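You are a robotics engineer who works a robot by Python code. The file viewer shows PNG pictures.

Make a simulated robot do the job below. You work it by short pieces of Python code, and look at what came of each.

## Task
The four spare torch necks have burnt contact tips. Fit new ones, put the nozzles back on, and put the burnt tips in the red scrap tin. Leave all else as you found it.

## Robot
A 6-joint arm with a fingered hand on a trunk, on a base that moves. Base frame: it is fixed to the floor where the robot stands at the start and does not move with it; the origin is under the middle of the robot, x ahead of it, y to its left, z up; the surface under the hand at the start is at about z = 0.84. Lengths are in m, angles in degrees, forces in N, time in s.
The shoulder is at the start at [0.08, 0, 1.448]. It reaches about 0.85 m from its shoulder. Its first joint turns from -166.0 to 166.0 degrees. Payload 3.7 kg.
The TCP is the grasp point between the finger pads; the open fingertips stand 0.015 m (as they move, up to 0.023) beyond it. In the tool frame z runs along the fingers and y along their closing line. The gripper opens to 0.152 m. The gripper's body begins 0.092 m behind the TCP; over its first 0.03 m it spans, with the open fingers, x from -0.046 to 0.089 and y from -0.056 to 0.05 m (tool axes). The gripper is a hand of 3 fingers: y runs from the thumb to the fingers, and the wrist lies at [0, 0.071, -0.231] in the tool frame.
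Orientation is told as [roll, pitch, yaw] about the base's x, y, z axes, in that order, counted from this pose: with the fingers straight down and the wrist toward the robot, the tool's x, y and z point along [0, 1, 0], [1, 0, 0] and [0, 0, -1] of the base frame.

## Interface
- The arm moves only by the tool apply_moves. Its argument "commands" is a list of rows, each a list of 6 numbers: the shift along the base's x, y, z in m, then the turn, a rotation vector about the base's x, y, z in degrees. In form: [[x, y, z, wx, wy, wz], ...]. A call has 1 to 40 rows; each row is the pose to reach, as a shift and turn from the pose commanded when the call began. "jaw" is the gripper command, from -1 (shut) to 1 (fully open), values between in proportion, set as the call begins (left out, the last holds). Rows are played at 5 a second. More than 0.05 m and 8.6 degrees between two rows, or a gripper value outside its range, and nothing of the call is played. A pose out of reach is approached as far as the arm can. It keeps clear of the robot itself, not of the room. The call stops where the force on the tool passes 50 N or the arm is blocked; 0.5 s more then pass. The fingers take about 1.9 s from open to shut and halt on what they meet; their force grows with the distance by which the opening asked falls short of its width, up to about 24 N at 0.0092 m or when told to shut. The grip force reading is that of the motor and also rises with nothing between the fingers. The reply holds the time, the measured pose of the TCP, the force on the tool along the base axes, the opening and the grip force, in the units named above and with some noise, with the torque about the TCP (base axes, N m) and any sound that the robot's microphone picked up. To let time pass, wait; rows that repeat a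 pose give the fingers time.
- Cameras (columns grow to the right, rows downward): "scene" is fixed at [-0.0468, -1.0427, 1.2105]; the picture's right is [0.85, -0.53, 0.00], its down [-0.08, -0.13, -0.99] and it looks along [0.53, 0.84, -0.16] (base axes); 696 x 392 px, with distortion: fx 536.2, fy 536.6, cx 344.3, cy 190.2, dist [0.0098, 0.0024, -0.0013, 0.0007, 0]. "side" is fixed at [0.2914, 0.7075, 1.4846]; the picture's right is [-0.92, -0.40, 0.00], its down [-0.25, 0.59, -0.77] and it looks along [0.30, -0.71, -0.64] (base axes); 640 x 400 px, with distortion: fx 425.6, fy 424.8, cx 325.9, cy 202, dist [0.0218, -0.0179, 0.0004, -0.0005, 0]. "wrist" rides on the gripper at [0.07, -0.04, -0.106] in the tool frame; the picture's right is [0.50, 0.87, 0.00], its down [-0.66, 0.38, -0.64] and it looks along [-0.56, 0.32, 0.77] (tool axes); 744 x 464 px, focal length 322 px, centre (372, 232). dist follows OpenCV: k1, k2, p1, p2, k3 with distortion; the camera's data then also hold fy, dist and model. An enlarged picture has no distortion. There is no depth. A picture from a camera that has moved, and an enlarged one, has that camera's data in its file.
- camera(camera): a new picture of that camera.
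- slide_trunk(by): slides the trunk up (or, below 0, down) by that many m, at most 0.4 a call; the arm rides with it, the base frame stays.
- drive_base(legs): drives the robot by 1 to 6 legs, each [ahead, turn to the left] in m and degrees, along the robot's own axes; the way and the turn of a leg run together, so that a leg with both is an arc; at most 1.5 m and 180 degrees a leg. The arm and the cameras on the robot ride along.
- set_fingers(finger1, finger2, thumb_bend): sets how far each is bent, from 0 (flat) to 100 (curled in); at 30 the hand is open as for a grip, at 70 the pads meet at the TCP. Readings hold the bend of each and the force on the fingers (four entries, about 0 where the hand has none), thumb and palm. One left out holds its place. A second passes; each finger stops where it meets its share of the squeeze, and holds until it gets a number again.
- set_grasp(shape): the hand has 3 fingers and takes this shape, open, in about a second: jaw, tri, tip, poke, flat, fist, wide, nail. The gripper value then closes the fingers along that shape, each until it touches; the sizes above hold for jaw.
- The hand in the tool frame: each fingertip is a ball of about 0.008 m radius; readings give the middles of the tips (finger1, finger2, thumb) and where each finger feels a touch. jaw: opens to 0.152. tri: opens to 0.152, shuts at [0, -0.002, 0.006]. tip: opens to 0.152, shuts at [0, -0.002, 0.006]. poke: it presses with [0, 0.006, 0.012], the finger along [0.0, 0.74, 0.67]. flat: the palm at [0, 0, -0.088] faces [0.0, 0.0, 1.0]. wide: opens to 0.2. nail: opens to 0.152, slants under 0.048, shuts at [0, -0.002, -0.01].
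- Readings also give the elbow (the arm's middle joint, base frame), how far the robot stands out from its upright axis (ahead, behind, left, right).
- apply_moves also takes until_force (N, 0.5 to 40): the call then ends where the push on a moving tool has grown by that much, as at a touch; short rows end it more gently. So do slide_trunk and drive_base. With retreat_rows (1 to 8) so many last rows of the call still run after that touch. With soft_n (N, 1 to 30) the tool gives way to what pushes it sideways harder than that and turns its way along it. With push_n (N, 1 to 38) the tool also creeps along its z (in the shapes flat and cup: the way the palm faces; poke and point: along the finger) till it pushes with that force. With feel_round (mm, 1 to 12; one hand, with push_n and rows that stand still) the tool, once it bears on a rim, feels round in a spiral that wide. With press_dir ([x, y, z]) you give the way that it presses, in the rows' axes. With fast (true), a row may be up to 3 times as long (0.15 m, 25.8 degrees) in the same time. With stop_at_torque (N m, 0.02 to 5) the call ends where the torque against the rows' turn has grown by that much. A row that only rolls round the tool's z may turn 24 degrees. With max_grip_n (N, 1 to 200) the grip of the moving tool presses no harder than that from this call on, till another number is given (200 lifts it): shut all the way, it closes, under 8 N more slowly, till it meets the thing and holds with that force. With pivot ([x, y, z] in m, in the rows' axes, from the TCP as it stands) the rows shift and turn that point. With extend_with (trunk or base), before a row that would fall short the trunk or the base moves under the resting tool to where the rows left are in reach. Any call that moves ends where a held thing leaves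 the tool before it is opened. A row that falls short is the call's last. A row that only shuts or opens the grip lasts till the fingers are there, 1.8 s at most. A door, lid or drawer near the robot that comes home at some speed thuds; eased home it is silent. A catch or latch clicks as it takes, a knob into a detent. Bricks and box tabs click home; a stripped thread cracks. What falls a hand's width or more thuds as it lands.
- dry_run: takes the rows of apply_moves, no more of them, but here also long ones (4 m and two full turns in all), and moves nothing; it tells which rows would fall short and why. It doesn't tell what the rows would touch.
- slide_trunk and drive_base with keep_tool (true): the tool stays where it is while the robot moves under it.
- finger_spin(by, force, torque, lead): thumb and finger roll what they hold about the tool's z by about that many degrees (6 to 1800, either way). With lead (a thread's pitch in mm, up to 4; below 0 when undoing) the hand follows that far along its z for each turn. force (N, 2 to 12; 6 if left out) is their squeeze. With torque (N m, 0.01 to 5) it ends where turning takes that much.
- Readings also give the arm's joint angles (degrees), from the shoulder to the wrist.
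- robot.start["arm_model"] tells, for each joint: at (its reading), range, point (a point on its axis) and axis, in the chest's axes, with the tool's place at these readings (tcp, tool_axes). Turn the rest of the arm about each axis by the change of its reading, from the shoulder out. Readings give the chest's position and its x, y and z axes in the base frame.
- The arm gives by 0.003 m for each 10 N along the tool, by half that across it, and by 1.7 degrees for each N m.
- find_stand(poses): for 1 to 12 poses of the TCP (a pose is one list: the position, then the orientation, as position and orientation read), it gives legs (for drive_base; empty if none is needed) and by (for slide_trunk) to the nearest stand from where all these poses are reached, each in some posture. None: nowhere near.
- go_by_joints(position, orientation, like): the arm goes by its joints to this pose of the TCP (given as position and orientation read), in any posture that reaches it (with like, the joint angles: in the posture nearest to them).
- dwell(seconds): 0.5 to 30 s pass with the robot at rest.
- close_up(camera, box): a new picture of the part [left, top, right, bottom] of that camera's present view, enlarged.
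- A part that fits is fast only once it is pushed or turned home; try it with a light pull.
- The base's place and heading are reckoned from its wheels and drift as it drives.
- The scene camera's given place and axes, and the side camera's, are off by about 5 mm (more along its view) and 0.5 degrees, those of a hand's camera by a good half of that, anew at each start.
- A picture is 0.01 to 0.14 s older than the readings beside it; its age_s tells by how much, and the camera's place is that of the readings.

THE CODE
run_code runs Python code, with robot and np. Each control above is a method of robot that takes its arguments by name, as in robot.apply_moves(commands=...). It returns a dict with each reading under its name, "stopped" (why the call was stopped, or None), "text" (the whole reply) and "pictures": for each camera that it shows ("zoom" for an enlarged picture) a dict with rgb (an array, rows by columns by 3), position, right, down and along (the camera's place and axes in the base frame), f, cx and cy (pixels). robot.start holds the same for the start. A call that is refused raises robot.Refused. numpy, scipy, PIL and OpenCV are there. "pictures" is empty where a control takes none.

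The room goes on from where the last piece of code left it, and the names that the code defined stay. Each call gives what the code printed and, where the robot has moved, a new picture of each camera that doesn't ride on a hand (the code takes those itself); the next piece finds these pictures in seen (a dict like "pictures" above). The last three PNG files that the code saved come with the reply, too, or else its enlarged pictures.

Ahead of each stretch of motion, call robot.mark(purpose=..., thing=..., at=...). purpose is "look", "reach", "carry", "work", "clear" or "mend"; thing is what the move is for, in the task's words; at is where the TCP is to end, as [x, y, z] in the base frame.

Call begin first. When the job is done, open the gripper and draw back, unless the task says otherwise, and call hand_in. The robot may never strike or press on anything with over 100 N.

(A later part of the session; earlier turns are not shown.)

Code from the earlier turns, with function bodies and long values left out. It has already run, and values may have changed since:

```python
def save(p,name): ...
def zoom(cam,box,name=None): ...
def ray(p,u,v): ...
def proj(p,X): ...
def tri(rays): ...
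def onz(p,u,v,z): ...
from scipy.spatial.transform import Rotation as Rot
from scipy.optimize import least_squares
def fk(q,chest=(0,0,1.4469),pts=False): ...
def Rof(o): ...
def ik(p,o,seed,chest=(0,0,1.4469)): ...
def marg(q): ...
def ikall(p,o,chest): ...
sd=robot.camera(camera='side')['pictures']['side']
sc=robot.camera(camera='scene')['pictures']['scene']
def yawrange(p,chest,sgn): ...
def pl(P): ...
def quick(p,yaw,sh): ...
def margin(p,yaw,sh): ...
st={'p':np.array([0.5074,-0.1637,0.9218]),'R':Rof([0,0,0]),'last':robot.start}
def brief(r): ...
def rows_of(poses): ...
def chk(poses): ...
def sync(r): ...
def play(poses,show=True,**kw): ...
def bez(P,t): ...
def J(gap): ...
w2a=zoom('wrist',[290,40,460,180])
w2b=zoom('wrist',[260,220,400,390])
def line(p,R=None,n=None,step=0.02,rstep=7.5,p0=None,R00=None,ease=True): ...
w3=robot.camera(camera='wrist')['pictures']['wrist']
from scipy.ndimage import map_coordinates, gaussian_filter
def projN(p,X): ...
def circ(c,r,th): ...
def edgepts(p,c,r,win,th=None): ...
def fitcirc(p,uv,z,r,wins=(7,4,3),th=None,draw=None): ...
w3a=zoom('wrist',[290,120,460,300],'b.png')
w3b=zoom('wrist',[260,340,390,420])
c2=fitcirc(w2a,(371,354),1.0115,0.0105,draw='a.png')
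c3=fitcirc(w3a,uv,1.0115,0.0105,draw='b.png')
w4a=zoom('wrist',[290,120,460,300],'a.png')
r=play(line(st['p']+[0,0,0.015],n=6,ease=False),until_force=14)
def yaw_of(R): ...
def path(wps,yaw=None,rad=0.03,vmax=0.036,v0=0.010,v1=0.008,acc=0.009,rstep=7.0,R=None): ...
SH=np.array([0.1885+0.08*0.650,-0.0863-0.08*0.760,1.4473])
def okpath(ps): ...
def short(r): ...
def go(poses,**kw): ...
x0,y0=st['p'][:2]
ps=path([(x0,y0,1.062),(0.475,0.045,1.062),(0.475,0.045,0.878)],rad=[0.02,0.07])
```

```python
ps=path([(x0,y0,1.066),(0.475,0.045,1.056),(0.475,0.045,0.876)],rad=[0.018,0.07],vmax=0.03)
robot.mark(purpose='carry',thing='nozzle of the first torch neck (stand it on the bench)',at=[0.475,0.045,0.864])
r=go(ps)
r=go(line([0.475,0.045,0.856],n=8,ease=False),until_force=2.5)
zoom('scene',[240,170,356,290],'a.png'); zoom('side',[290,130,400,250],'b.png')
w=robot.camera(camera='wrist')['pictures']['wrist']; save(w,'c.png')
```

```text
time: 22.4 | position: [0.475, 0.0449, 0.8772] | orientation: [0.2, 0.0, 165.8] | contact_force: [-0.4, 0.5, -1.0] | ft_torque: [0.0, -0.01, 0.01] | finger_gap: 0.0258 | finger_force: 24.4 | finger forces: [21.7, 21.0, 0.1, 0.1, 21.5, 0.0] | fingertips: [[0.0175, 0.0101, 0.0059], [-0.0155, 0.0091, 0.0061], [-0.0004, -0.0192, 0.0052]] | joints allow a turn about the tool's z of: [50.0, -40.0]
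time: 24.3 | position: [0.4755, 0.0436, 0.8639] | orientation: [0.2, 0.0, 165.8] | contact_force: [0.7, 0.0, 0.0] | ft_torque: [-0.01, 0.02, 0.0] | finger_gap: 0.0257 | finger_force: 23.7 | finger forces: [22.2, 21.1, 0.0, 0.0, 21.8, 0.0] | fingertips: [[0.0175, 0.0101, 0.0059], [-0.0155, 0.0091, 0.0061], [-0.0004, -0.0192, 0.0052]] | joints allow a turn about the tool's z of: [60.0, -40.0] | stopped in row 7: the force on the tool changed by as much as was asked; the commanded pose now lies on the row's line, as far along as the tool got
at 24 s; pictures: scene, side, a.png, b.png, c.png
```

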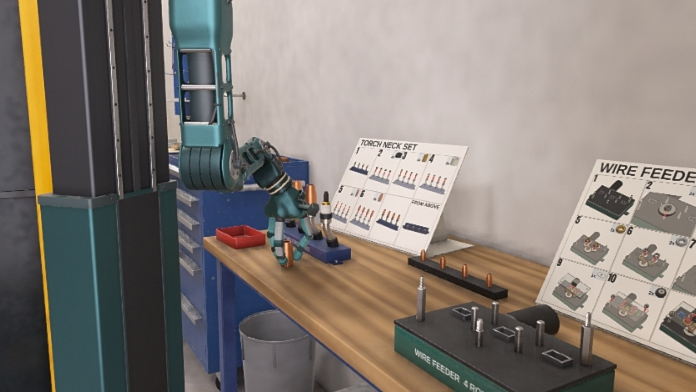

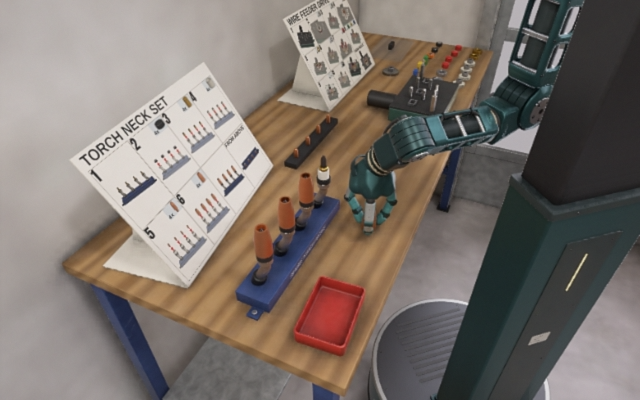

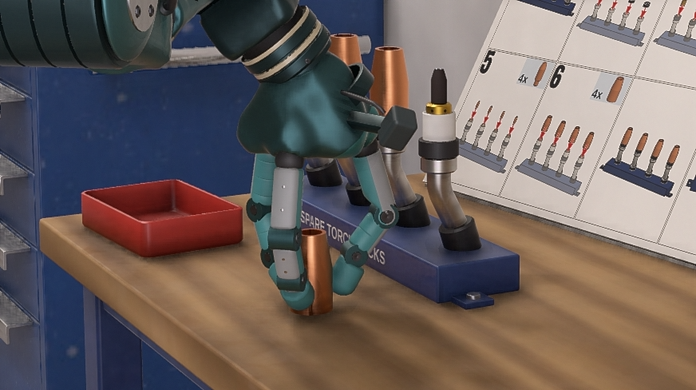

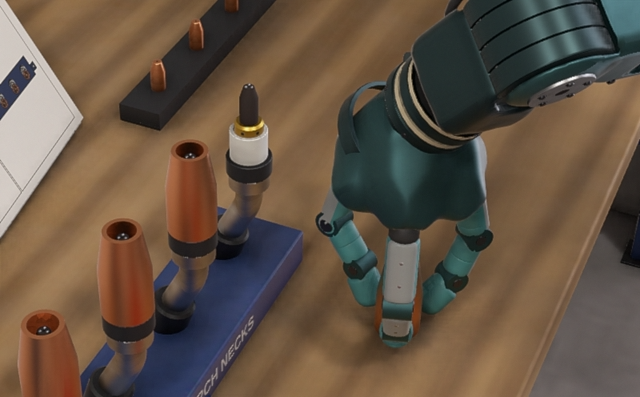

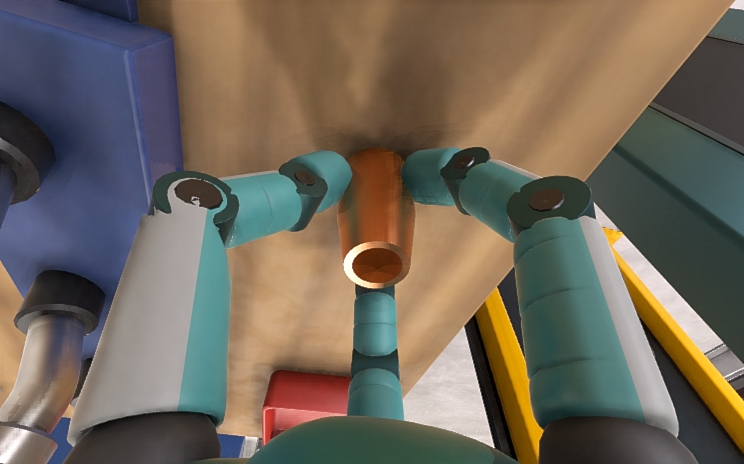

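```python
st['p']=np.array([0.475,0.045,0.8639]); st['R']=Rof([0,0,165.7])
def play(poses,show=True,**kw):
    p0,Ra=st['p'].copy(),st['R']
    r=robot.apply_moves(commands=rows_of(poses),**kw); st['last']=r
    if any(k in kw for k in('push_n','soft_n')): sync(r)
    elif r['stopped']:
        m=np.array(r['position']); P=[p0]+[np.array(p) for p,R in poses]; best=None
        for i,(a,b) in enumerate(zip(P[:-1],P[1:])):
            d=b-a; t=np.clip((m-a)@d/max(d@d,1e-12),0,1); x=a+t*d; e=np.linalg.norm(x-m)
            if best is None or e<best[0]: best=(e,x,poses[i][1])
        st['p'],st['R']=best[1],best[2]
    else: st['p'],st['R']=np.array(poses[-1][0],float),poses[-1][1]
    if show: print(r['text'])
    return r
zs5=zoom('scene',[300,180,358,230],'a.png'); zd5=zoom('side',[300,148,350,195],'b.png')
wpark=zoom('wrist',[290,120,460,300]); rpark=st['last']
print(fitcirc(wpark,projN(wpark,onz(w,377,265,0.897)),0.897,0.011,wins=(14,7,4,3)))
print(zs5['f'],zs5['cx'],zs5['cy'])
```

```text
(array([0.4768, 0.0394, 0.897 ]), np.float64(0.010886952567524479), 0.0322175589758493)
4177.6 467.1 79.6
at 24 s; pictures: a.png, b.png
```

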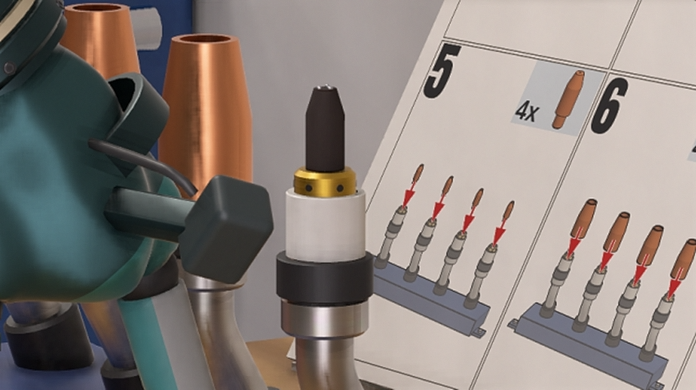

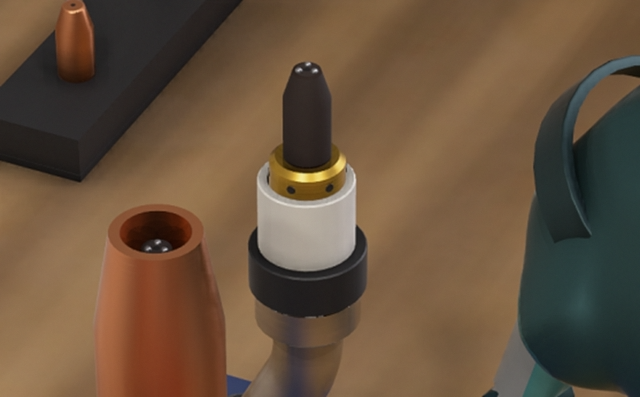

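```python
Dc=np.array([0.5838,0.0431,1.0])
for n,v in dict(tiptop=88,taper=115,brasstop=169,whitetop=191,instop=256).items():
    o,d=ray(zs5,325,v); t=np.linalg.norm((Dc-o)[:2])/np.linalg.norm(d[:2]); print(n,o+d*t,t)
k=1.275/4177.6
print('dia tip',39*k,'brass',63*k,'white',80*k,'ins',98*k)
```

```text
tiptop [0.5847 0.0426 1.0072] 1.2719784019369091
taper [0.5846 0.0426 0.9989] 1.2733362918390707
brasstop [0.5846 0.0427 0.9822] 1.2762201815487488
whitetop [0.5845 0.0427 0.9754] 1.2774595928981323
instop [0.5844 0.0427 0.9551] 1.2813406281925879
dia tip 0.01190276713902719 brass 0.019227546916890076 white 0.024415932592876288 ins 0.029909517426273454
at 24 s; pictures: none, as the robot has not moved
```

```python
NECK={'D':np.array([0.5822,0.047])}
robot.mark(purpose='clear',thing='nozzle of the first torch neck',at=[0.475,0.045,0.92])
r=go([(st['p'],st['R'])]*2,jaw=J(0.046))
robot.mark(purpose='reach',thing='burnt contact tip of the first neck',at=[0.582,0.047,0.997])
ps=path([(0.475,0.045,1.04),(0.5822,0.047,1.05),(0.5822,0.047,1.028)],rad=[0.07,0.02],vmax=0.034); okpath(ps)
r=go(ps); r6=r
w6=robot.camera(camera='wrist')['pictures']['wrist']; save(w6,'a.png'); w6a=zoom('wrist',[320,110,430,200],'b.png')
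```

```text
time: 25.6 | position: [0.4754, 0.0436, 0.8637] | orientation: [0.2, 0.0, 165.8] | contact_force: [-0.3, 0.5, 0.7] | mean force: [0.01, 0.03, 0.39] | ft_torque: [-0.02, -0.01, 0.02] | finger_gap: 0.0465 | finger_force: 0.0 | finger forces: [0.0, 0.1, 0.0, 0.1, 0.0, 0.0] | fingertips: [[0.0271, 0.016, 0.006], [-0.0271, 0.0162, 0.0057], [-0.0005, -0.032, 0.0064]] | joints allow a turn about the tool's z of: [60.0, -40.0]
rows 12 min margin 7.0 steps [0.034 0.   ]
time: 28.5 | position: [0.5805, 0.0461, 1.0268] | orientation: [0.2, -0.1, 165.8] | contact_force: [-1.0, 0.0, -0.4] | ft_torque: [-0.01, -0.02, -0.02] | finger_gap: 0.0465 | finger_force: 0.0 | finger forces: [0.0, 0.1, 0.0, 0.0, 0.1, 0.0] | fingertips: [[0.0271, 0.016, 0.006], [-0.0271, 0.0162, 0.0057], [0.0008, -0.0307, 0.0055]] | joints allow a turn about the tool's z of: [30.0, -30.0]
at 28 s; pictures: scene, side, a.png, b.png
```

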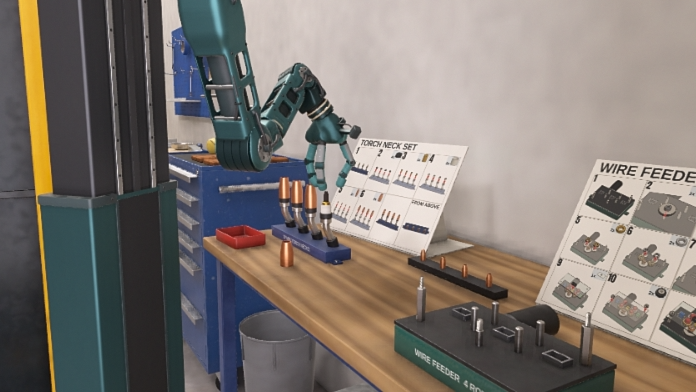

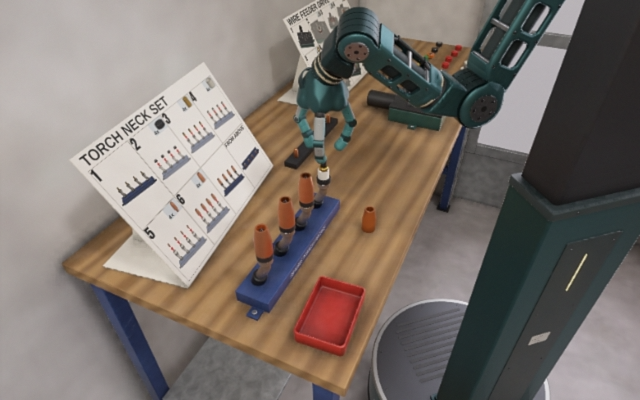

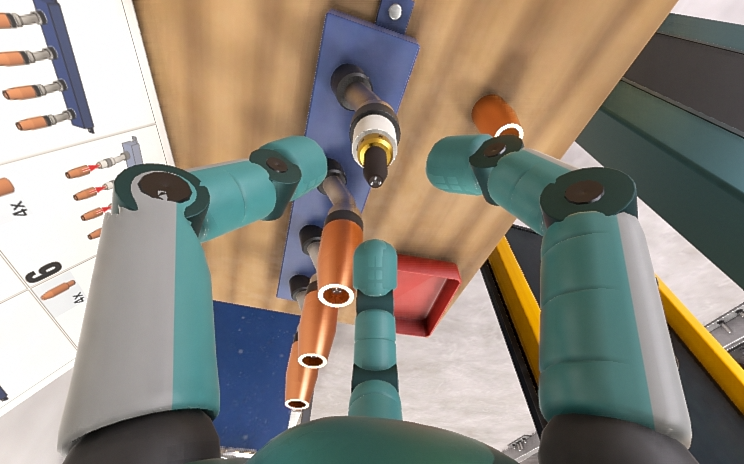

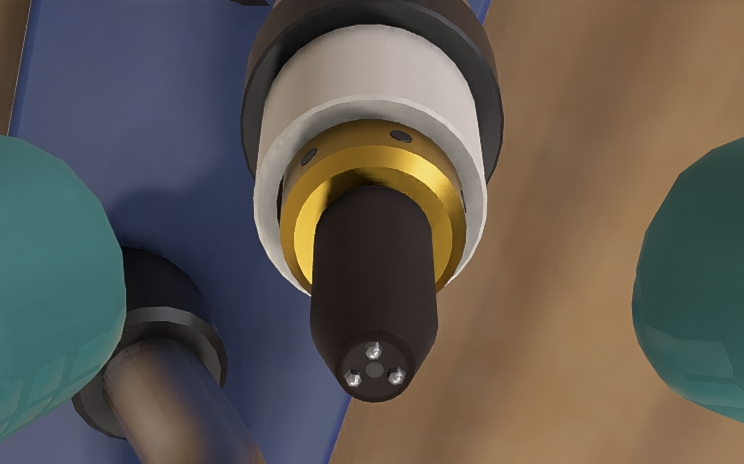

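```python
w6b=zoom('wrist',[260,270,390,420]); w6c=zoom('wrist',[460,85,560,150])
OBS=[]  # (view id, pic, name, edge points)
def addobs(vid,p,name,X,r=0.011,th=None,wins=(12,6,3,3)):
    c,rr,e=fitcirc(p,projN(p,X),X[2],r,wins=wins,th=th); E,g=edgepts(p,c,rr,3,th)
    Q=np.array([onz(p,*x,c[2]) for x in E]); d=np.abs(np.linalg.norm(Q-c,axis=1)-rr); E=E[d<max(3*e/1000,5e-5)]
    OBS.append((vid,p,name,E)); print(vid,name,c,round(rr,5),round(e,3),len(E))
addobs('w2',w2a,'D',c2[0]); addobs('w3',w3a,'D',c3[0]); addobs('w4',w4a,'D',np.array([0.583,0.0438,1.009]))
for n,uv in dict(C=(399,91),B=(338,274),A=(297,400)).items(): addobs('w2',w2b,n,onz(w2b,*uv,1.009))
addobs('w3',w3b,'C',onz(w3,322.5,377,1.009))
for n,uv in dict(C=(336,295),B=(312,360),A=(297,404)).items(): addobs('w6',w6b,n,onz(w6,*uv,1.009))
addobs('wp',wpark,'P',np.array([0.4768,0.0394,0.897]))
```

```text
w2 D [0.5816 0.0445 1.0115] 0.01071 0.022 68
w3 D [0.5829 0.0414 1.0115] 0.01063 0.007 57
w4 D [0.583  0.0438 1.009 ] 0.01091 0.033 68
w2 C [0.5839 0.1277 1.009 ] 0.00953 0.202 46
w2 B [0.5849 0.2072 1.009 ] 0.00808 0.055 68
w2 A [0.5884 0.2884 1.009 ] 0.00937 0.342 59
w3 C [0.5838 0.1252 1.009 ] 0.01098 0.034 70
w6 C [0.5839 0.1239 1.009 ] 0.01086 0.013 44
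w6 B [0.587  0.2033 1.009 ] 0.00947 0.309 55
w6 A [0.5873 0.284  1.009 ] 0.01086 0.104 65
wp P [0.4768 0.0394 0.897 ] 0.01089 0.032 69
at 28 s; pictures: 088_zoom.png, 089_zoom.png
```

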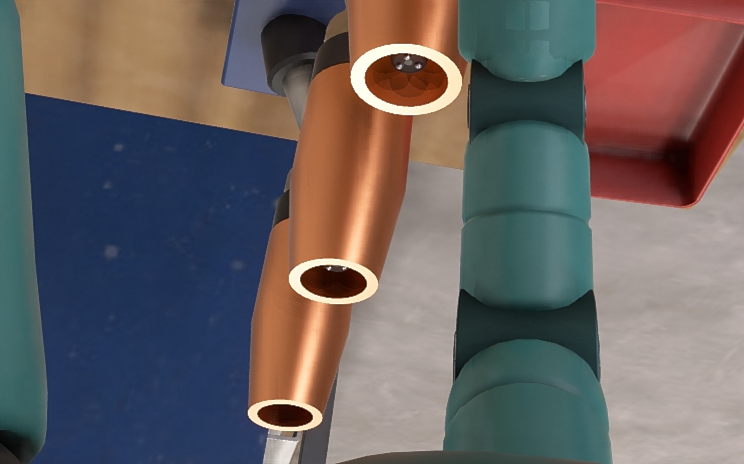

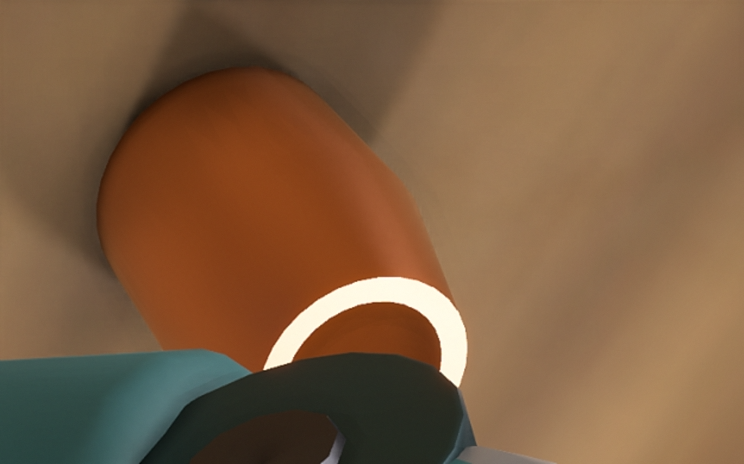

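```python
POL=[0]
def edgepts(p,c,r,win,th=None):
    th=np.linspace(0,2*np.pi,72,endpoint=False) if th is None else th
    im=gaussian_filter(p['rgb'].astype(float),(1,1,0)); uv=projN(p,circ(c,r,th)); tg=projN(p,circ(c,r,th+0.01))-uv
    n=np.stack([tg[:,1],-tg[:,0]],-1); n/=np.linalg.norm(n,axis=1)[:,None]
    n*=np.sign(np.sum(n*(uv-projN(p,c)),1))[:,None]
    s=np.arange(-win,win+.01,0.25); P=uv[:,None]+n[:,None]*s[None,:,None]
    V=np.stack([map_coordinates(im[...,k],[P[...,1],P[...,0]],order=1,mode='nearest') for k in range(3)],-1)
    dV=np.gradient(V,axis=1)
    G=np.linalg.norm(dV,axis=-1) if POL[0]==0 else POL[0]*dV.sum(-1); k=G.argmax(1)
    return P[np.arange(len(th)),k],G.max(1)
OBS=[]; POL[0]=-1
addobs('w2',w2a,'D',c2[0]); addobs('w3',w3a,'D',c3[0]); addobs('w4',w4a,'D',np.array([0.583,0.0438,1.009]))
for n,uv in dict(C=(399,91),B=(338,274),A=(297,400)).items(): addobs('w2',w2b,n,onz(w2b,*uv,1.009),wins=(7,4,3))
addobs('w3',w3b,'C',onz(w3,322.5,377,1.009),wins=(7,4,3))
for n,uv in dict(C=(406,79),B=(333,281),A=(285,415)).items(): addobs('w6',w6b,n,onz(w6b,*uv,1.009),wins=(7,4,3))
addobs('wp',wpark,'P',np.array([0.4768,0.0394,0.897]))
def corr(p,x):
    M=np.array([p['right'],p['down'],p['along']]).T; u,_,vt=np.linalg.svd(M); M=u@vt
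    M2=M@Rot.from_rotvec(np.radians(x[3:6])).as_matrix(); q=dict(p)
    q['position']=np.array(p['position'])+M@x[:3]/1000; q['right'],q['down'],q['along']=M2.T; return q
def onzN(p,E,z):
    d=np.array(p['along'])+np.outer((E[:,0]-p['cx'])/p['f'],p['right'])+np.outer((E[:,1]-p['cy'])/p['f'],p['down'])
    return p['position']+d*((z-p['position'][2])/d[:,2])[:,None]
V=['w2','w3','w4','w6','wp']
def unpack(x): 
    D=x[6:8]/1000; ang=np.radians(x[8]); sp=x[9]/1000; zt=x[10]/1000; r=x[11]/1000; P=x[12:15]/1000
    C={n:np.r_[D+k*sp*np.array([np.sin(ang),np.cos(ang)]),zt] for k,n in enumerate('DCBA')}; C['P']=P
    return C,r
def resid(x):
    C,r=unpack(x); out=[x[:3]/2.5,x[3:6]/0.3]; dv=x[15:].reshape(-1,6)
    out+= [dv[:,:3].ravel()/0.4,dv[:,3:].ravel()/0.07]
    for vid,p,n,E in OBS:
        q=corr(corr(p,x[:6]),dv[V.index(vid)]); Q=onzN(q,E,C[n][2]); dist=np.linalg.norm(C[n]-q['position'])
        out.append((np.linalg.norm(Q-C[n],axis=1)-r)/dist*p['f']/1.5)
    out.append((C['D'][:2]-[0.5821,0.0469])/0.0008); out.append((C['P'][:2]-[0.4752,0.0426])/0.0008)
    out.append([(C['D'][2]-C['P'][2]-(0.977-0.8639))/0.0007,(C['P'][2]-0.897)/0.002,(x[9]-80)/0.5])
    return np.concatenate(out)
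x0_=np.r_[np.zeros(6),582,47,1.2,80,1009,11,475,43,897,np.zeros(30)]
s=least_squares(resid,x0_); CAL=s.x[:6].copy(); print(s.x[:15],s.cost); print(s.x[15:].reshape(-1,6).round(2)); print(unpack(s.x))
```

```text
w2 D [0.5816 0.0445 1.0115] 0.01071 0.02 62
w3 D [0.5829 0.0414 1.0115] 0.01064 0.034 58
w4 D [0.583  0.0438 1.009 ] 0.01091 0.033 65
w2 C [0.5831 0.1263 1.009 ] 0.01096 0.037 64
w2 B [0.5849 0.2072 1.009 ] 0.01098 0.082 69
w2 A [0.5867 0.2883 1.009 ] 0.01102 0.097 67
w3 C [0.5838 0.1252 1.009 ] 0.01098 0.033 70
w6 C [0.5839 0.1239 1.009 ] 0.01086 0.025 64
w6 B [0.5856 0.204  1.009 ] 0.01085 0.012 40
w6 A [0.5873 0.284  1.009 ] 0.01086 0.088 69
wp P [0.4766 0.0393 0.897 ] 0.01108 0.076 59
[   0.141     2.7203    2.9429    0.0834   -0.1373   -0.1376  581.5895   47.3182    1.1914   80.0552 1009.2665   10.8195  475.8531   41.8076
  897.3971] 41.665572986078644
[[-0.36 -1.13 -0.82  0.1   0.02 -0.08]
 [-0.15  0.47  0.62  0.02 -0.04  0.07]
 [ 0.49  0.57  0.04 -0.02  0.03 -0.  ]
 [-0.08  0.25 -0.24 -0.08 -0.02  0.  ]
 [ 0.1  -0.09  0.47 -0.01  0.02  0.01]]
({'D': array([0.5816, 0.0473, 1.0093]), 'C': array([0.5833, 0.1274, 1.0093]), 'B': array([0.5849, 0.2074, 1.0093]), 'A': array([0.5866, 0.2874, 1.0093]), 'P': array([0.4759, 0.0418, 0.8974])}, np.float64(0.010819509636692343))
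at 28 s; pictures: none, as the robot has not moved
```

```python
Cn,RN=unpack(s.x); NECK={n:Cn[n][:2] for n in 'DCBA'}
def wz(box,name=None): return corr(zoom('wrist',box,name),CAL)
print(onz(corr(w6a,CAL),374.5,370,1.005))
robot.mark(purpose='reach',thing='burnt contact tip of the first neck',at=[0.582,0.047,0.997])
r=go(line([0.5825,0.048,0.997],n=4),jaw=J(0.024))
w7=wz([320,130,430,230],'a.png'); r7=r
zoom('scene',[300,180,358,230],'b.png')
```

```text
[0.5815 0.0467 1.005 ]
time: 29.7 | position: [0.5831, 0.0467, 0.9962] | orientation: [0.2, 0.0, 165.8] | contact_force: [0.0, 0.5, -0.4] | ft_torque: [0.04, 0.0, -0.02] | finger_gap: 0.0241 | finger_force: 0.0 | finger forces: [0.1, 0.0, 0.1, 0.0, 0.0, 0.0] | fingertips: [[0.0154, 0.0087, 0.0046], [-0.0155, 0.0086, 0.0055], [0.0, -0.0179, 0.0049]] | joints allow a turn about the tool's z of: [40.0, -30.0]
at 30 s; pictures: scene, side, a.png, b.png
```

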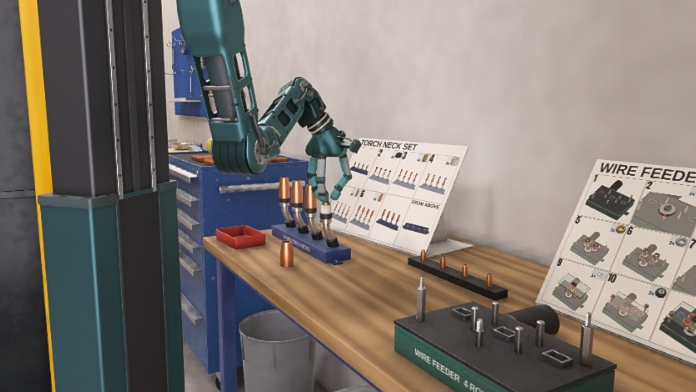

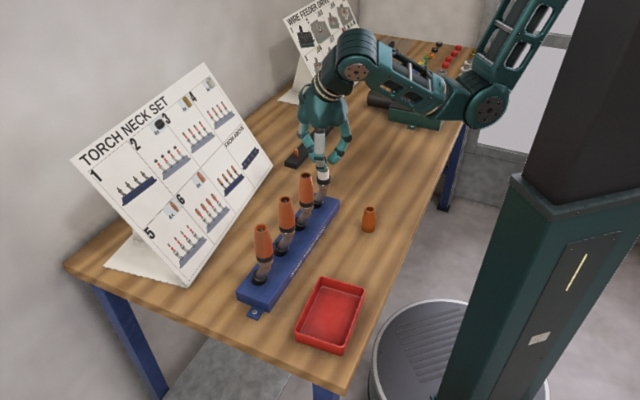

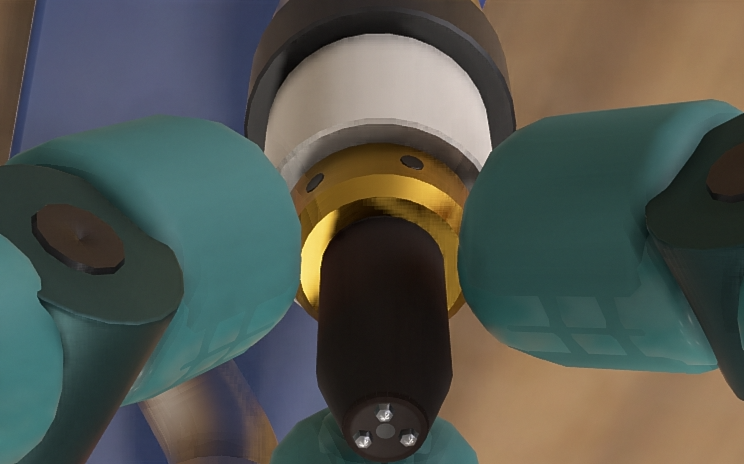

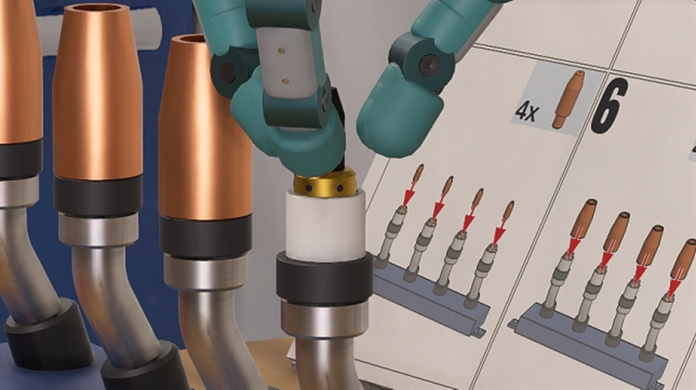

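```python
print(onz(w7,385,432,1.005), tri([ray(w7,385,432),ray(corr(w6a,CAL),374.5,370)]))
robot.mark(purpose='work',thing='burnt contact tip of the first neck (unscrew)',at=[0.582,0.047,0.998])
r=robot.finger_spin(by=-180,lead=-1.25); print(r['text']); st['last']=r
w8=wz([320,130,430,240],'a.png'); zs8=zoom('scene',[300,180,358,230],'b.png')
```

```text
[0.581  0.0464 1.005 ] (array([0.5811, 0.0469, 1.0045]), [0.00032427190674247293, 0.00032427190674264966])
time: 58.8
position: [0.582, 0.0474, 1.0011]
orientation: [0.4, -0.5, 176.2]
contact_force: [-0.4, 0.2, -0.6]
ft_torque: [0.04, 0.0, 0.02]
finger_gap: 0.0099
finger_force: 6.8
shape: tip
bend: [68.0, 69.0, 67.0]
finger forces: [5.6, 5.4, 0.0, 0.1, 4.4, 0.0]
fingertips: [[0.0102, 0.0061, 0.006], [-0.0104, 0.006, 0.0061], [-0.0002, -0.0121, 0.005]]
touch: [[0.0058, 0.0042, 0.006], [-0.0046, 0.0027, 0.0054], [0.0, -0.0056, 0.005]]
joint angles: [-85.9, 11.2, 0.0, 111.9, -24.5, -90.8, -147.5]
elbow: [0.3215, -0.0875, 1.1205]
trunk travel left (down, up): [-0.808, 0.032]
robot x, y, heading: [0.1896, -0.0893, -49.4]
stands out: [0.268, 0.268, 0.441, 0.304]
chest position: [0.1884, -0.0863, 1.4473]
chest axes: [[0.6502, -0.7598, 0.0], [0.7598, 0.6502, -0.0001], [0.0001, 0.0001, 1.0]]
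fingers rolled: -120.0
strokes: 4
stopped: it has come off its thread and is still held
at 59 s; pictures: scene, side, a.png, b.png
```

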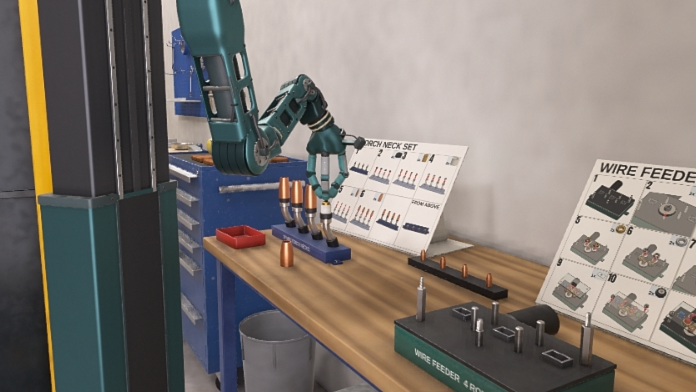

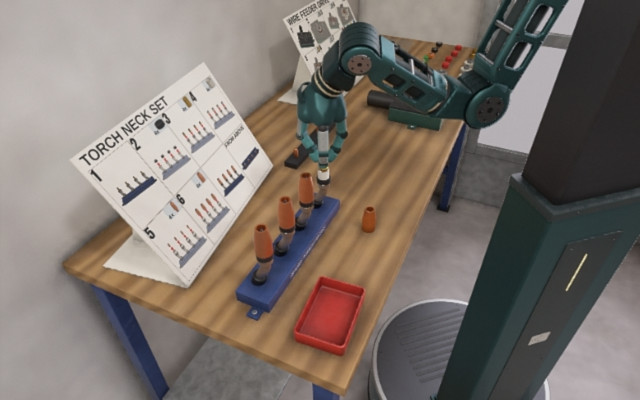

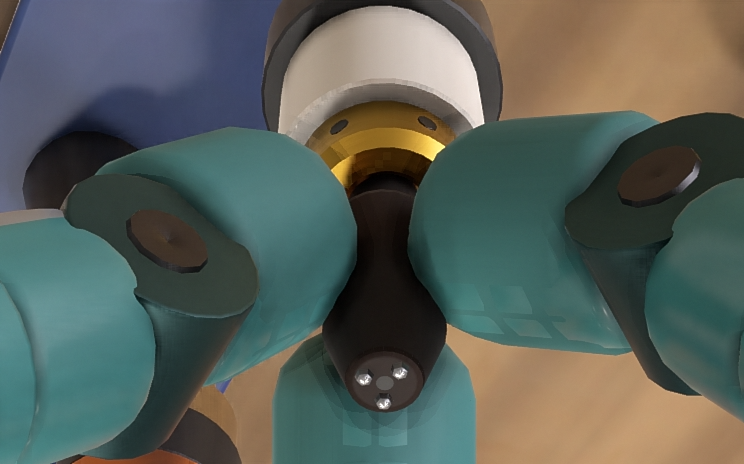

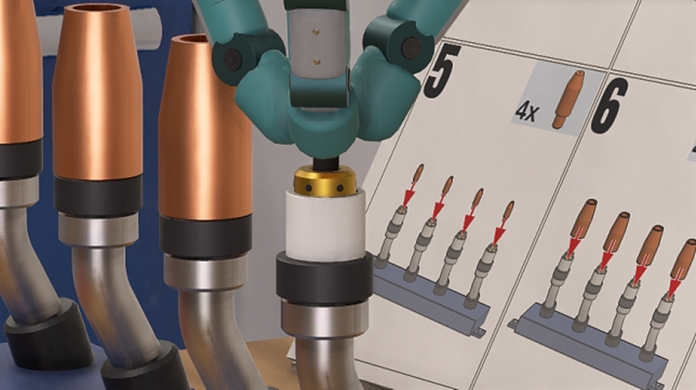

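```python
sync(st['last'])
robot.mark(purpose='carry',thing='burnt contact tip of the first neck (to the red scrap tin)',at=[0.582,0.047,1.025])
r=go(line(st['p']+[0,0,0.022],n=5,ease=False),until_force=6)
w9=wz([320,110,430,240],'a.png'); zs9=zoom('scene',[300,170,358,220],'b.png'); zd9=zoom('side',[300,140,350,190],'c.png')
```

```text
time: 60.3 | position: [0.5818, 0.0475, 1.0242] | orientation: [0.4, -0.5, 176.2] | contact_force: [0.3, -0.7, -0.1] | ft_torque: [-0.03, -0.03, -0.02] | finger_gap: 0.01 | finger_force: 16.9 | finger forces: [15.1, 14.2, 0.0, 0.1, 13.4, 0.1] | fingertips: [[0.0114, 0.0061, 0.0049], [-0.0088, 0.0043, 0.0047], [-0.0002, -0.011, 0.0052]] | joints allow a turn about the tool's z of: [40.0, -20.0]
at 60 s; pictures: scene, side, a.png, b.png, c.png
```

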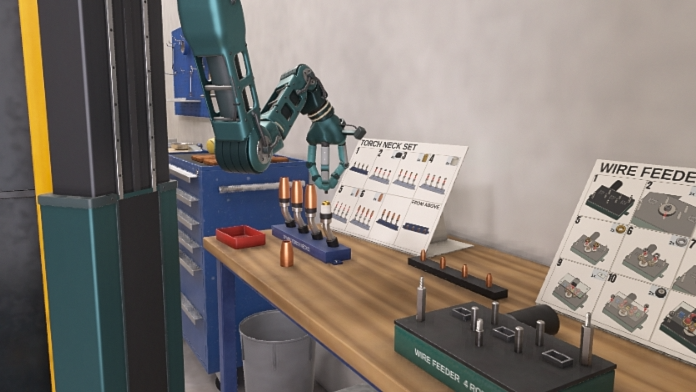

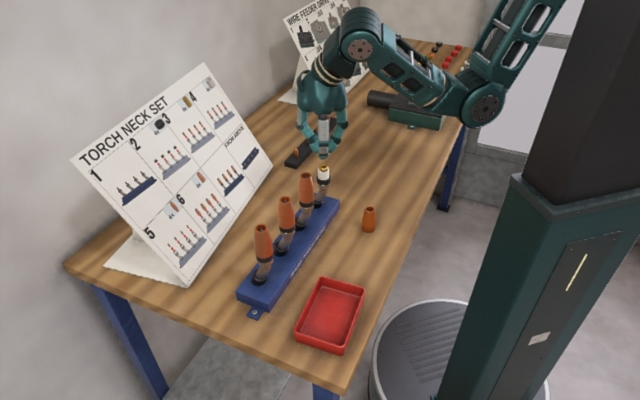

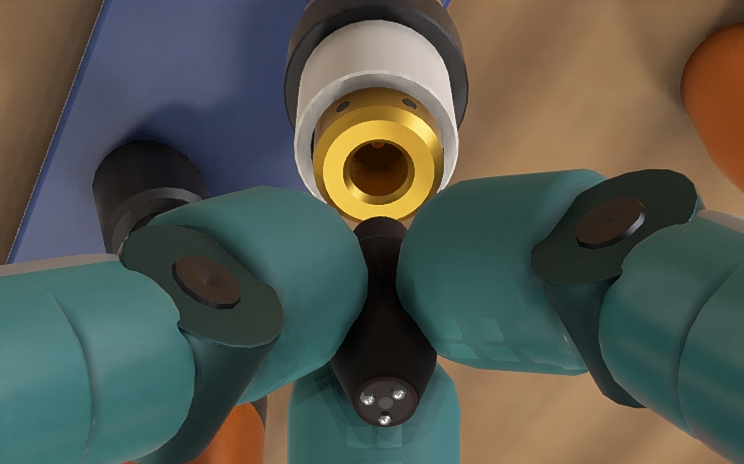

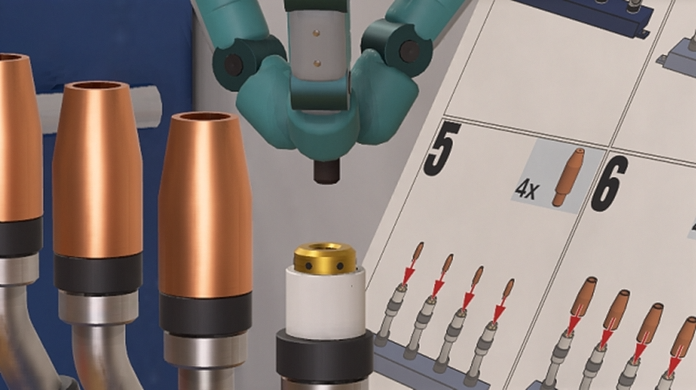

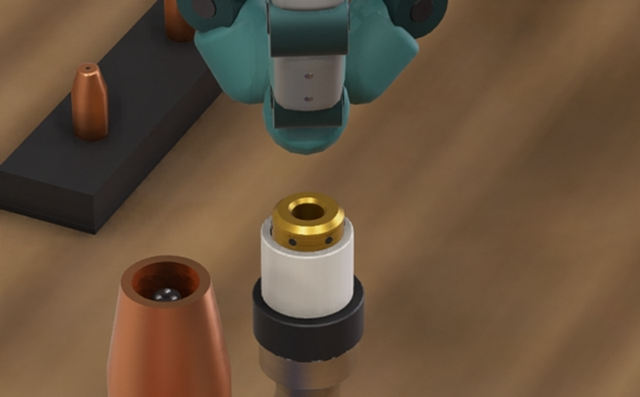

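```python
POL[0]=1
h=fitcirc(w9,(379,172),0.980,0.0047,wins=(6,4,3)); print('hole',h)
POL[0]=0
print('ins',fitcirc(w9,projN(w9,np.r_[h[0][:2],0.953]),0.953,0.015,wins=(8,4,3),th=np.radians(np.linspace(215,375,40))))
r9=st['last']
print('card',onz(sd,272,168,0.842),onz(sd,188,288,0.842),tri([ray(sd,204,63),ray(sc,468,146)]))
TIN=np.array([0.459,0.295])
ps=path([(0.50,0.075,1.035),(0.459,0.27,0.99),(0.459,0.27,0.884)],yaw=180,rad=[0.06,0.07],vmax=0.036); okpath(ps)
print(robot.dry_run(commands=rows_of(ps))['text'])
```

```text
hole (array([0.5813, 0.047 , 0.98  ]), np.float64(0.005160079925113448), 0.018213470801972057)
ins (array([0.5809, 0.0476, 0.953 ]), np.float64(0.015171896893537408), 0.08039760763074721)
card [ 0.7842 -0.0789  0.842 ] [0.7381 0.3341 0.842 ] (array([ 0.933 , -0.0674,  1.1062]), [0.0013132657954230602, 0.0013132657954229804])
rows 15 min margin 12.1 steps [0.035 0.554]
every row is in reach
fingertips at the last pose, as now bent (base frame): [[0.454, 0.259, 0.88], [0.455, 0.279, 0.88], [0.471, 0.27, 0.88]]
at 60 s; pictures: scene, side
```

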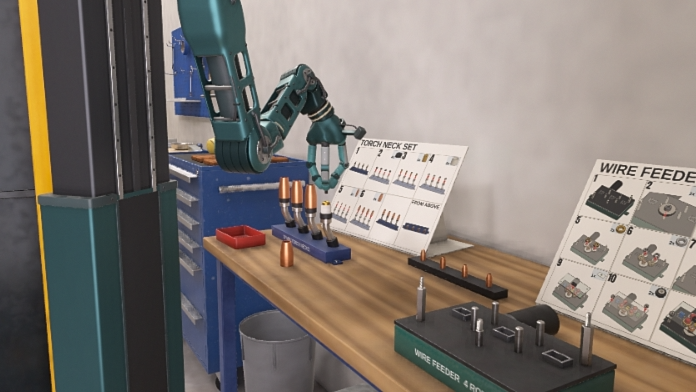

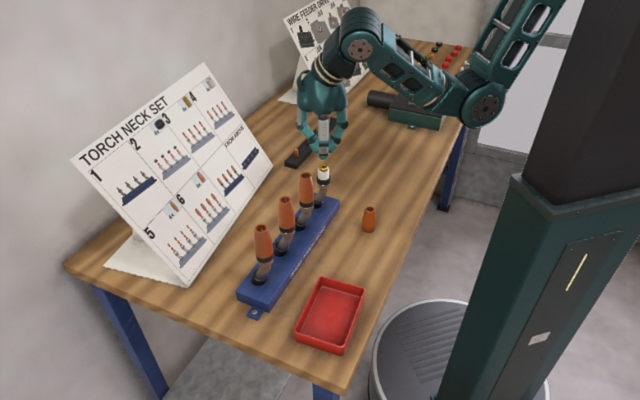

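```python
ps=path([(0.50,0.075,1.035),(0.459,0.278,0.99),(0.459,0.278,0.880)],yaw=180,rad=[0.06,0.07],vmax=0.036)
robot.mark(purpose='carry',thing='burnt contact tip of the first neck (to the red scrap tin)',at=[0.459,0.278,0.88])
r=go(ps)
w=robot.camera(camera='wrist')['pictures']['wrist']; save(w,'a.png')
robot.mark(purpose='clear',thing='burnt contact tip of the first neck',at=[0.459,0.278,0.88])
r=go([(st['p'],st['R'])]*2,jaw=J(0.028))
w=robot.camera(camera='wrist')['pictures']['wrist']; save(w,'b.png')
```

```text
time: 63.8 | position: [0.4605, 0.2779, 0.8811] | orientation: [0.0, -0.2, 179.8] | contact_force: [1.0, -0.7, -0.3] | ft_torque: [0.0, -0.02, -0.01] | finger_gap: 0.0108 | finger_force: 24.3 | finger forces: [22.3, 21.5, 0.1, 0.0, 20.4, 0.1] | fingertips: [[0.01, 0.0059, 0.0056], [-0.0088, 0.0043, 0.0047], [0.0004, -0.0096, 0.0034]] | joints allow a turn about the tool's z of: [40.0, -50.0]
time: 65.2 | position: [0.4603, 0.2775, 0.8812] | orientation: [0.0, -0.2, 179.8] | contact_force: [-0.3, 0.3, -0.3] | mean force: [-0.08, -0.21, 0.15] | ft_torque: [0.0, 0.0, -0.02] | finger_gap: 0.0277 | finger_force: 0.0 | finger forces: [0.0, 0.1, 0.1, 0.0, 0.0, 0.0] | fingertips: [[0.0191, 0.0104, 0.0057], [-0.0187, 0.0111, 0.0059], [-0.0003, -0.0225, 0.0067]] | joints allow a turn about the tool's z of: [40.0, -50.0]
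at 65 s; pictures: scene, side, a.png, b.png
```

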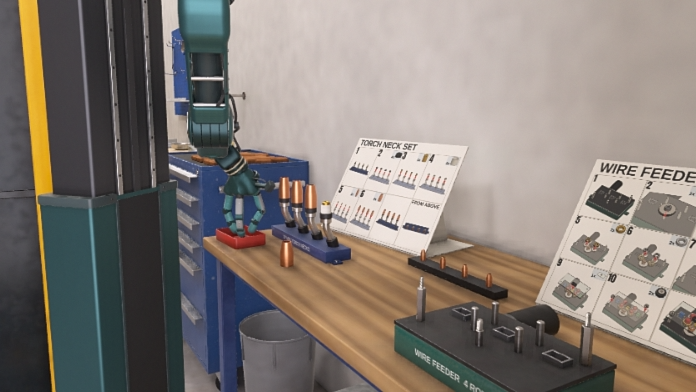

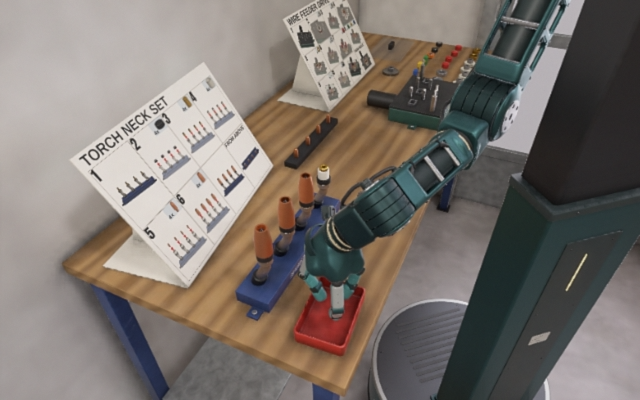

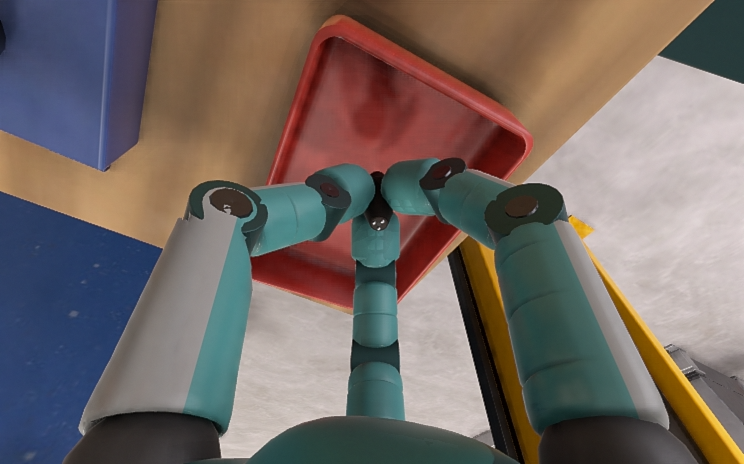

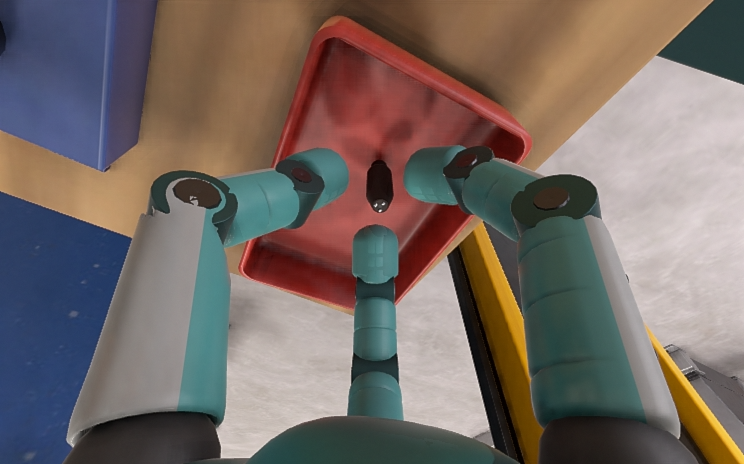

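```python
T0={1:np.array([0.7380,-0.1265]),2:np.array([0.7366,-0.1947]),3:np.array([0.7353,-0.2626]),4:np.array([0.7338,-0.3306])}
ps=path([(0.459,0.278,0.955),(0.475,-0.03,0.96),(*T0[1],0.955),(*T0[1],0.905)],yaw=152,rad=[0.04,0.09,0.035],vmax=0.045); okpath(ps)
print('least distance to D',min(np.linalg.norm(p[:2]-NECK['D']) for p,R in ps))
d=robot.dry_run(commands=rows_of(ps))['text']; print(d)
if d.startswith('every'):
    robot.mark(purpose='reach',thing='first new contact tip',at=[*map(float,T0[1]),0.873])
    r=go(ps)
    w10f=corr(robot.camera(camera='wrist')['pictures']['wrist'],CAL); save(w10f,'a.png'); w10=wz([320,110,430,220],'b.png')
```

```text
rows 21 min margin 16.2 steps [0.045 2.798]
least distance to D 0.10680327420808669
every row is in reach
fingertips at the last pose, as now bent (base frame): [[0.72, -0.138, 0.9], [0.738, -0.104, 0.9], [0.758, -0.137, 0.9]]
time: 69.8 | position: [0.7383, -0.1273, 0.9048] | orientation: [-0.1, 0.2, 152.3] | contact_force: [-0.3, 0.3, -0.2] | ft_torque: [0.01, 0.03, 0.01] | finger_gap: 0.027 | finger_force: 0.0 | finger forces: [0.0, 0.0, 0.1, 0.1, 0.0, 0.0] | fingertips: [[0.0191, 0.0104, 0.0057], [-0.0187, 0.0111, 0.0059], [-0.0003, -0.0225, 0.0067]] | joints allow a turn about the tool's z of: [70.0, -20.0]
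at 70 s; pictures: scene, side, a.png, b.png
```

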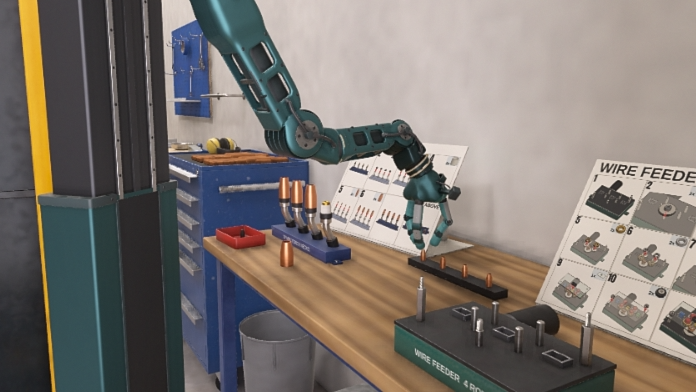

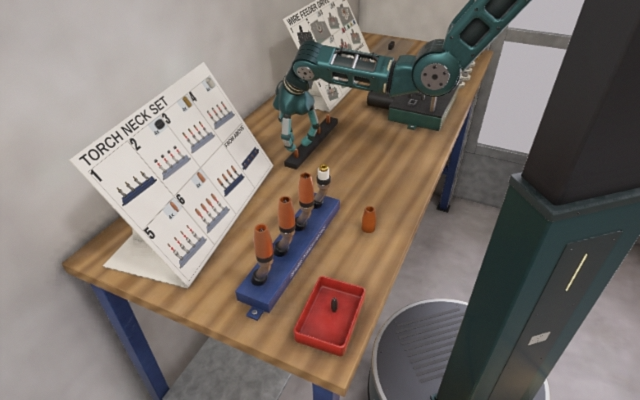

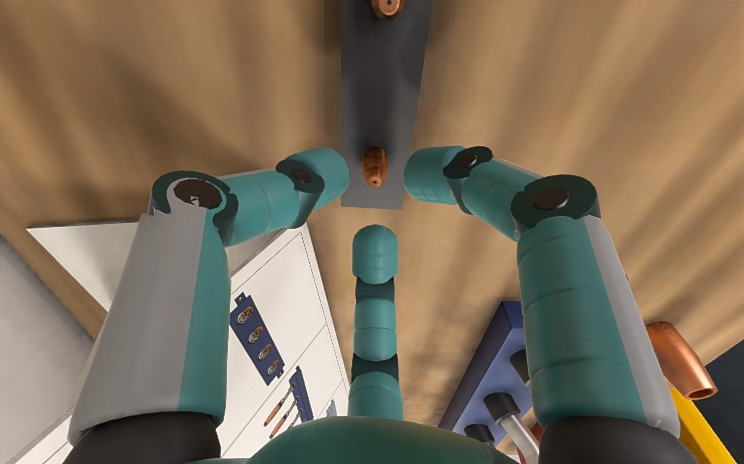

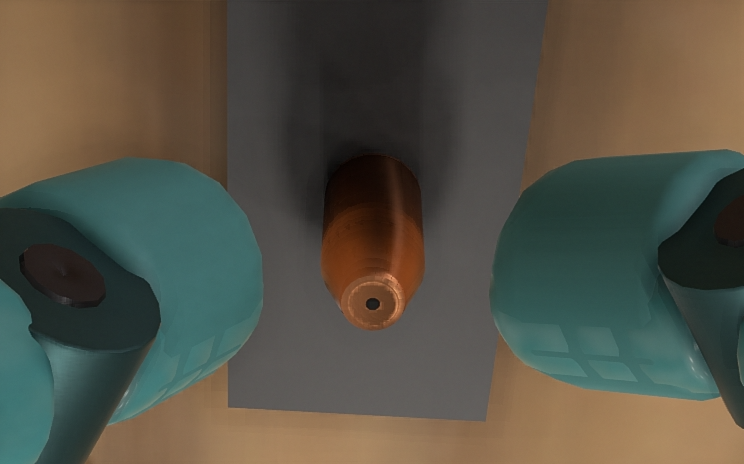

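```python
w10b=wz([340,0,440,60],'a.png')
for z in (0.879,0.881,0.883): print(z,onz(w10,373,303.5,z),onz(w10f,389,3,z))
print('strip end',onz(w10,228,407,0.856),onz(w10,486,421,0.856))
```

```text
0.879 [ 0.7386 -0.1241  0.879 ] [ 0.7373 -0.1931  0.879 ]
0.881 [ 0.7386 -0.1253  0.881 ] [ 0.7373 -0.1933  0.881 ]
0.883 [ 0.7387 -0.1266  0.883 ] [ 0.7374 -0.1934  0.883 ]
strip end [ 0.7573 -0.0927  0.856 ] [ 0.7213 -0.092   0.856 ]
at 70 s; pictures: a.png
```

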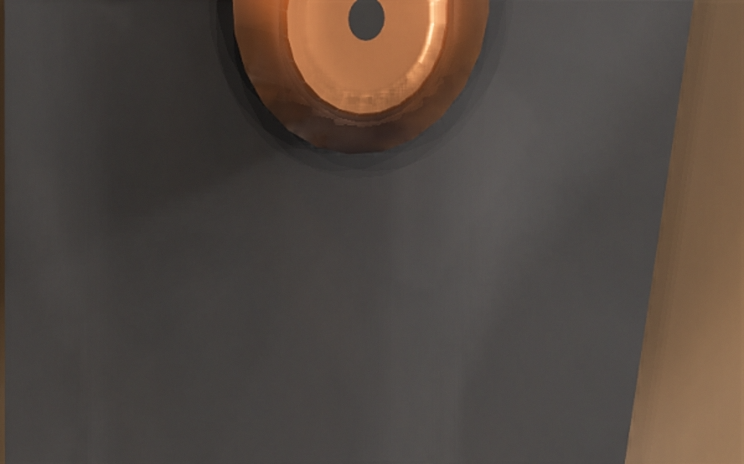

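```python
T0={k:np.array([0.7386-0.0013*(k-1),-0.1253-0.068*(k-1)]) for k in (1,2,3,4)}
r=go(line([*T0[1],0.8735],n=4))
w11=wz([320,130,430,240],'a.png')
r=go([(st['p'],st['R'])]*5,jaw=-1)
w12=wz([320,130,430,240],'b.png'); r12=r
```

```text
time: 71.0 | position: [0.7394, -0.1252, 0.8758] | orientation: [-0.1, 0.3, 152.4] | contact_force: [0.8, 0.5, 0.8] | ft_torque: [-0.03, 0.0, 0.02] | finger_gap: 0.027 | finger_force: 0.1 | finger forces: [0.1, 0.0, 0.0, 0.1, 0.1, 0.1] | fingertips: [[0.0191, 0.0104, 0.0057], [-0.0187, 0.0111, 0.0059], [-0.0003, -0.0225, 0.0067]] | joints allow a turn about the tool's z of: [50.0, -20.0]
time: 72.9 | position: [0.7392, -0.1254, 0.8753] | orientation: [0.0, 0.3, 152.3] | contact_force: [-0.3, -1.6, 0.1] | mean force: [-0.03, -0.2, 0.28] | ft_torque: [-0.01, 0.03, 0.01] | finger_gap: 0.007 | finger_force: 16.9 | finger forces: [16.3, 14.6, 0.1, 0.0, 16.3, 0.0] | fingertips: [[0.0093, 0.0046, 0.0052], [-0.0107, 0.0059, 0.0044], [-0.0004, -0.011, 0.0053]] | joints allow a turn about the tool's z of: [50.0, -20.0]
at 73 s; pictures: scene, side, a.png, b.png
```

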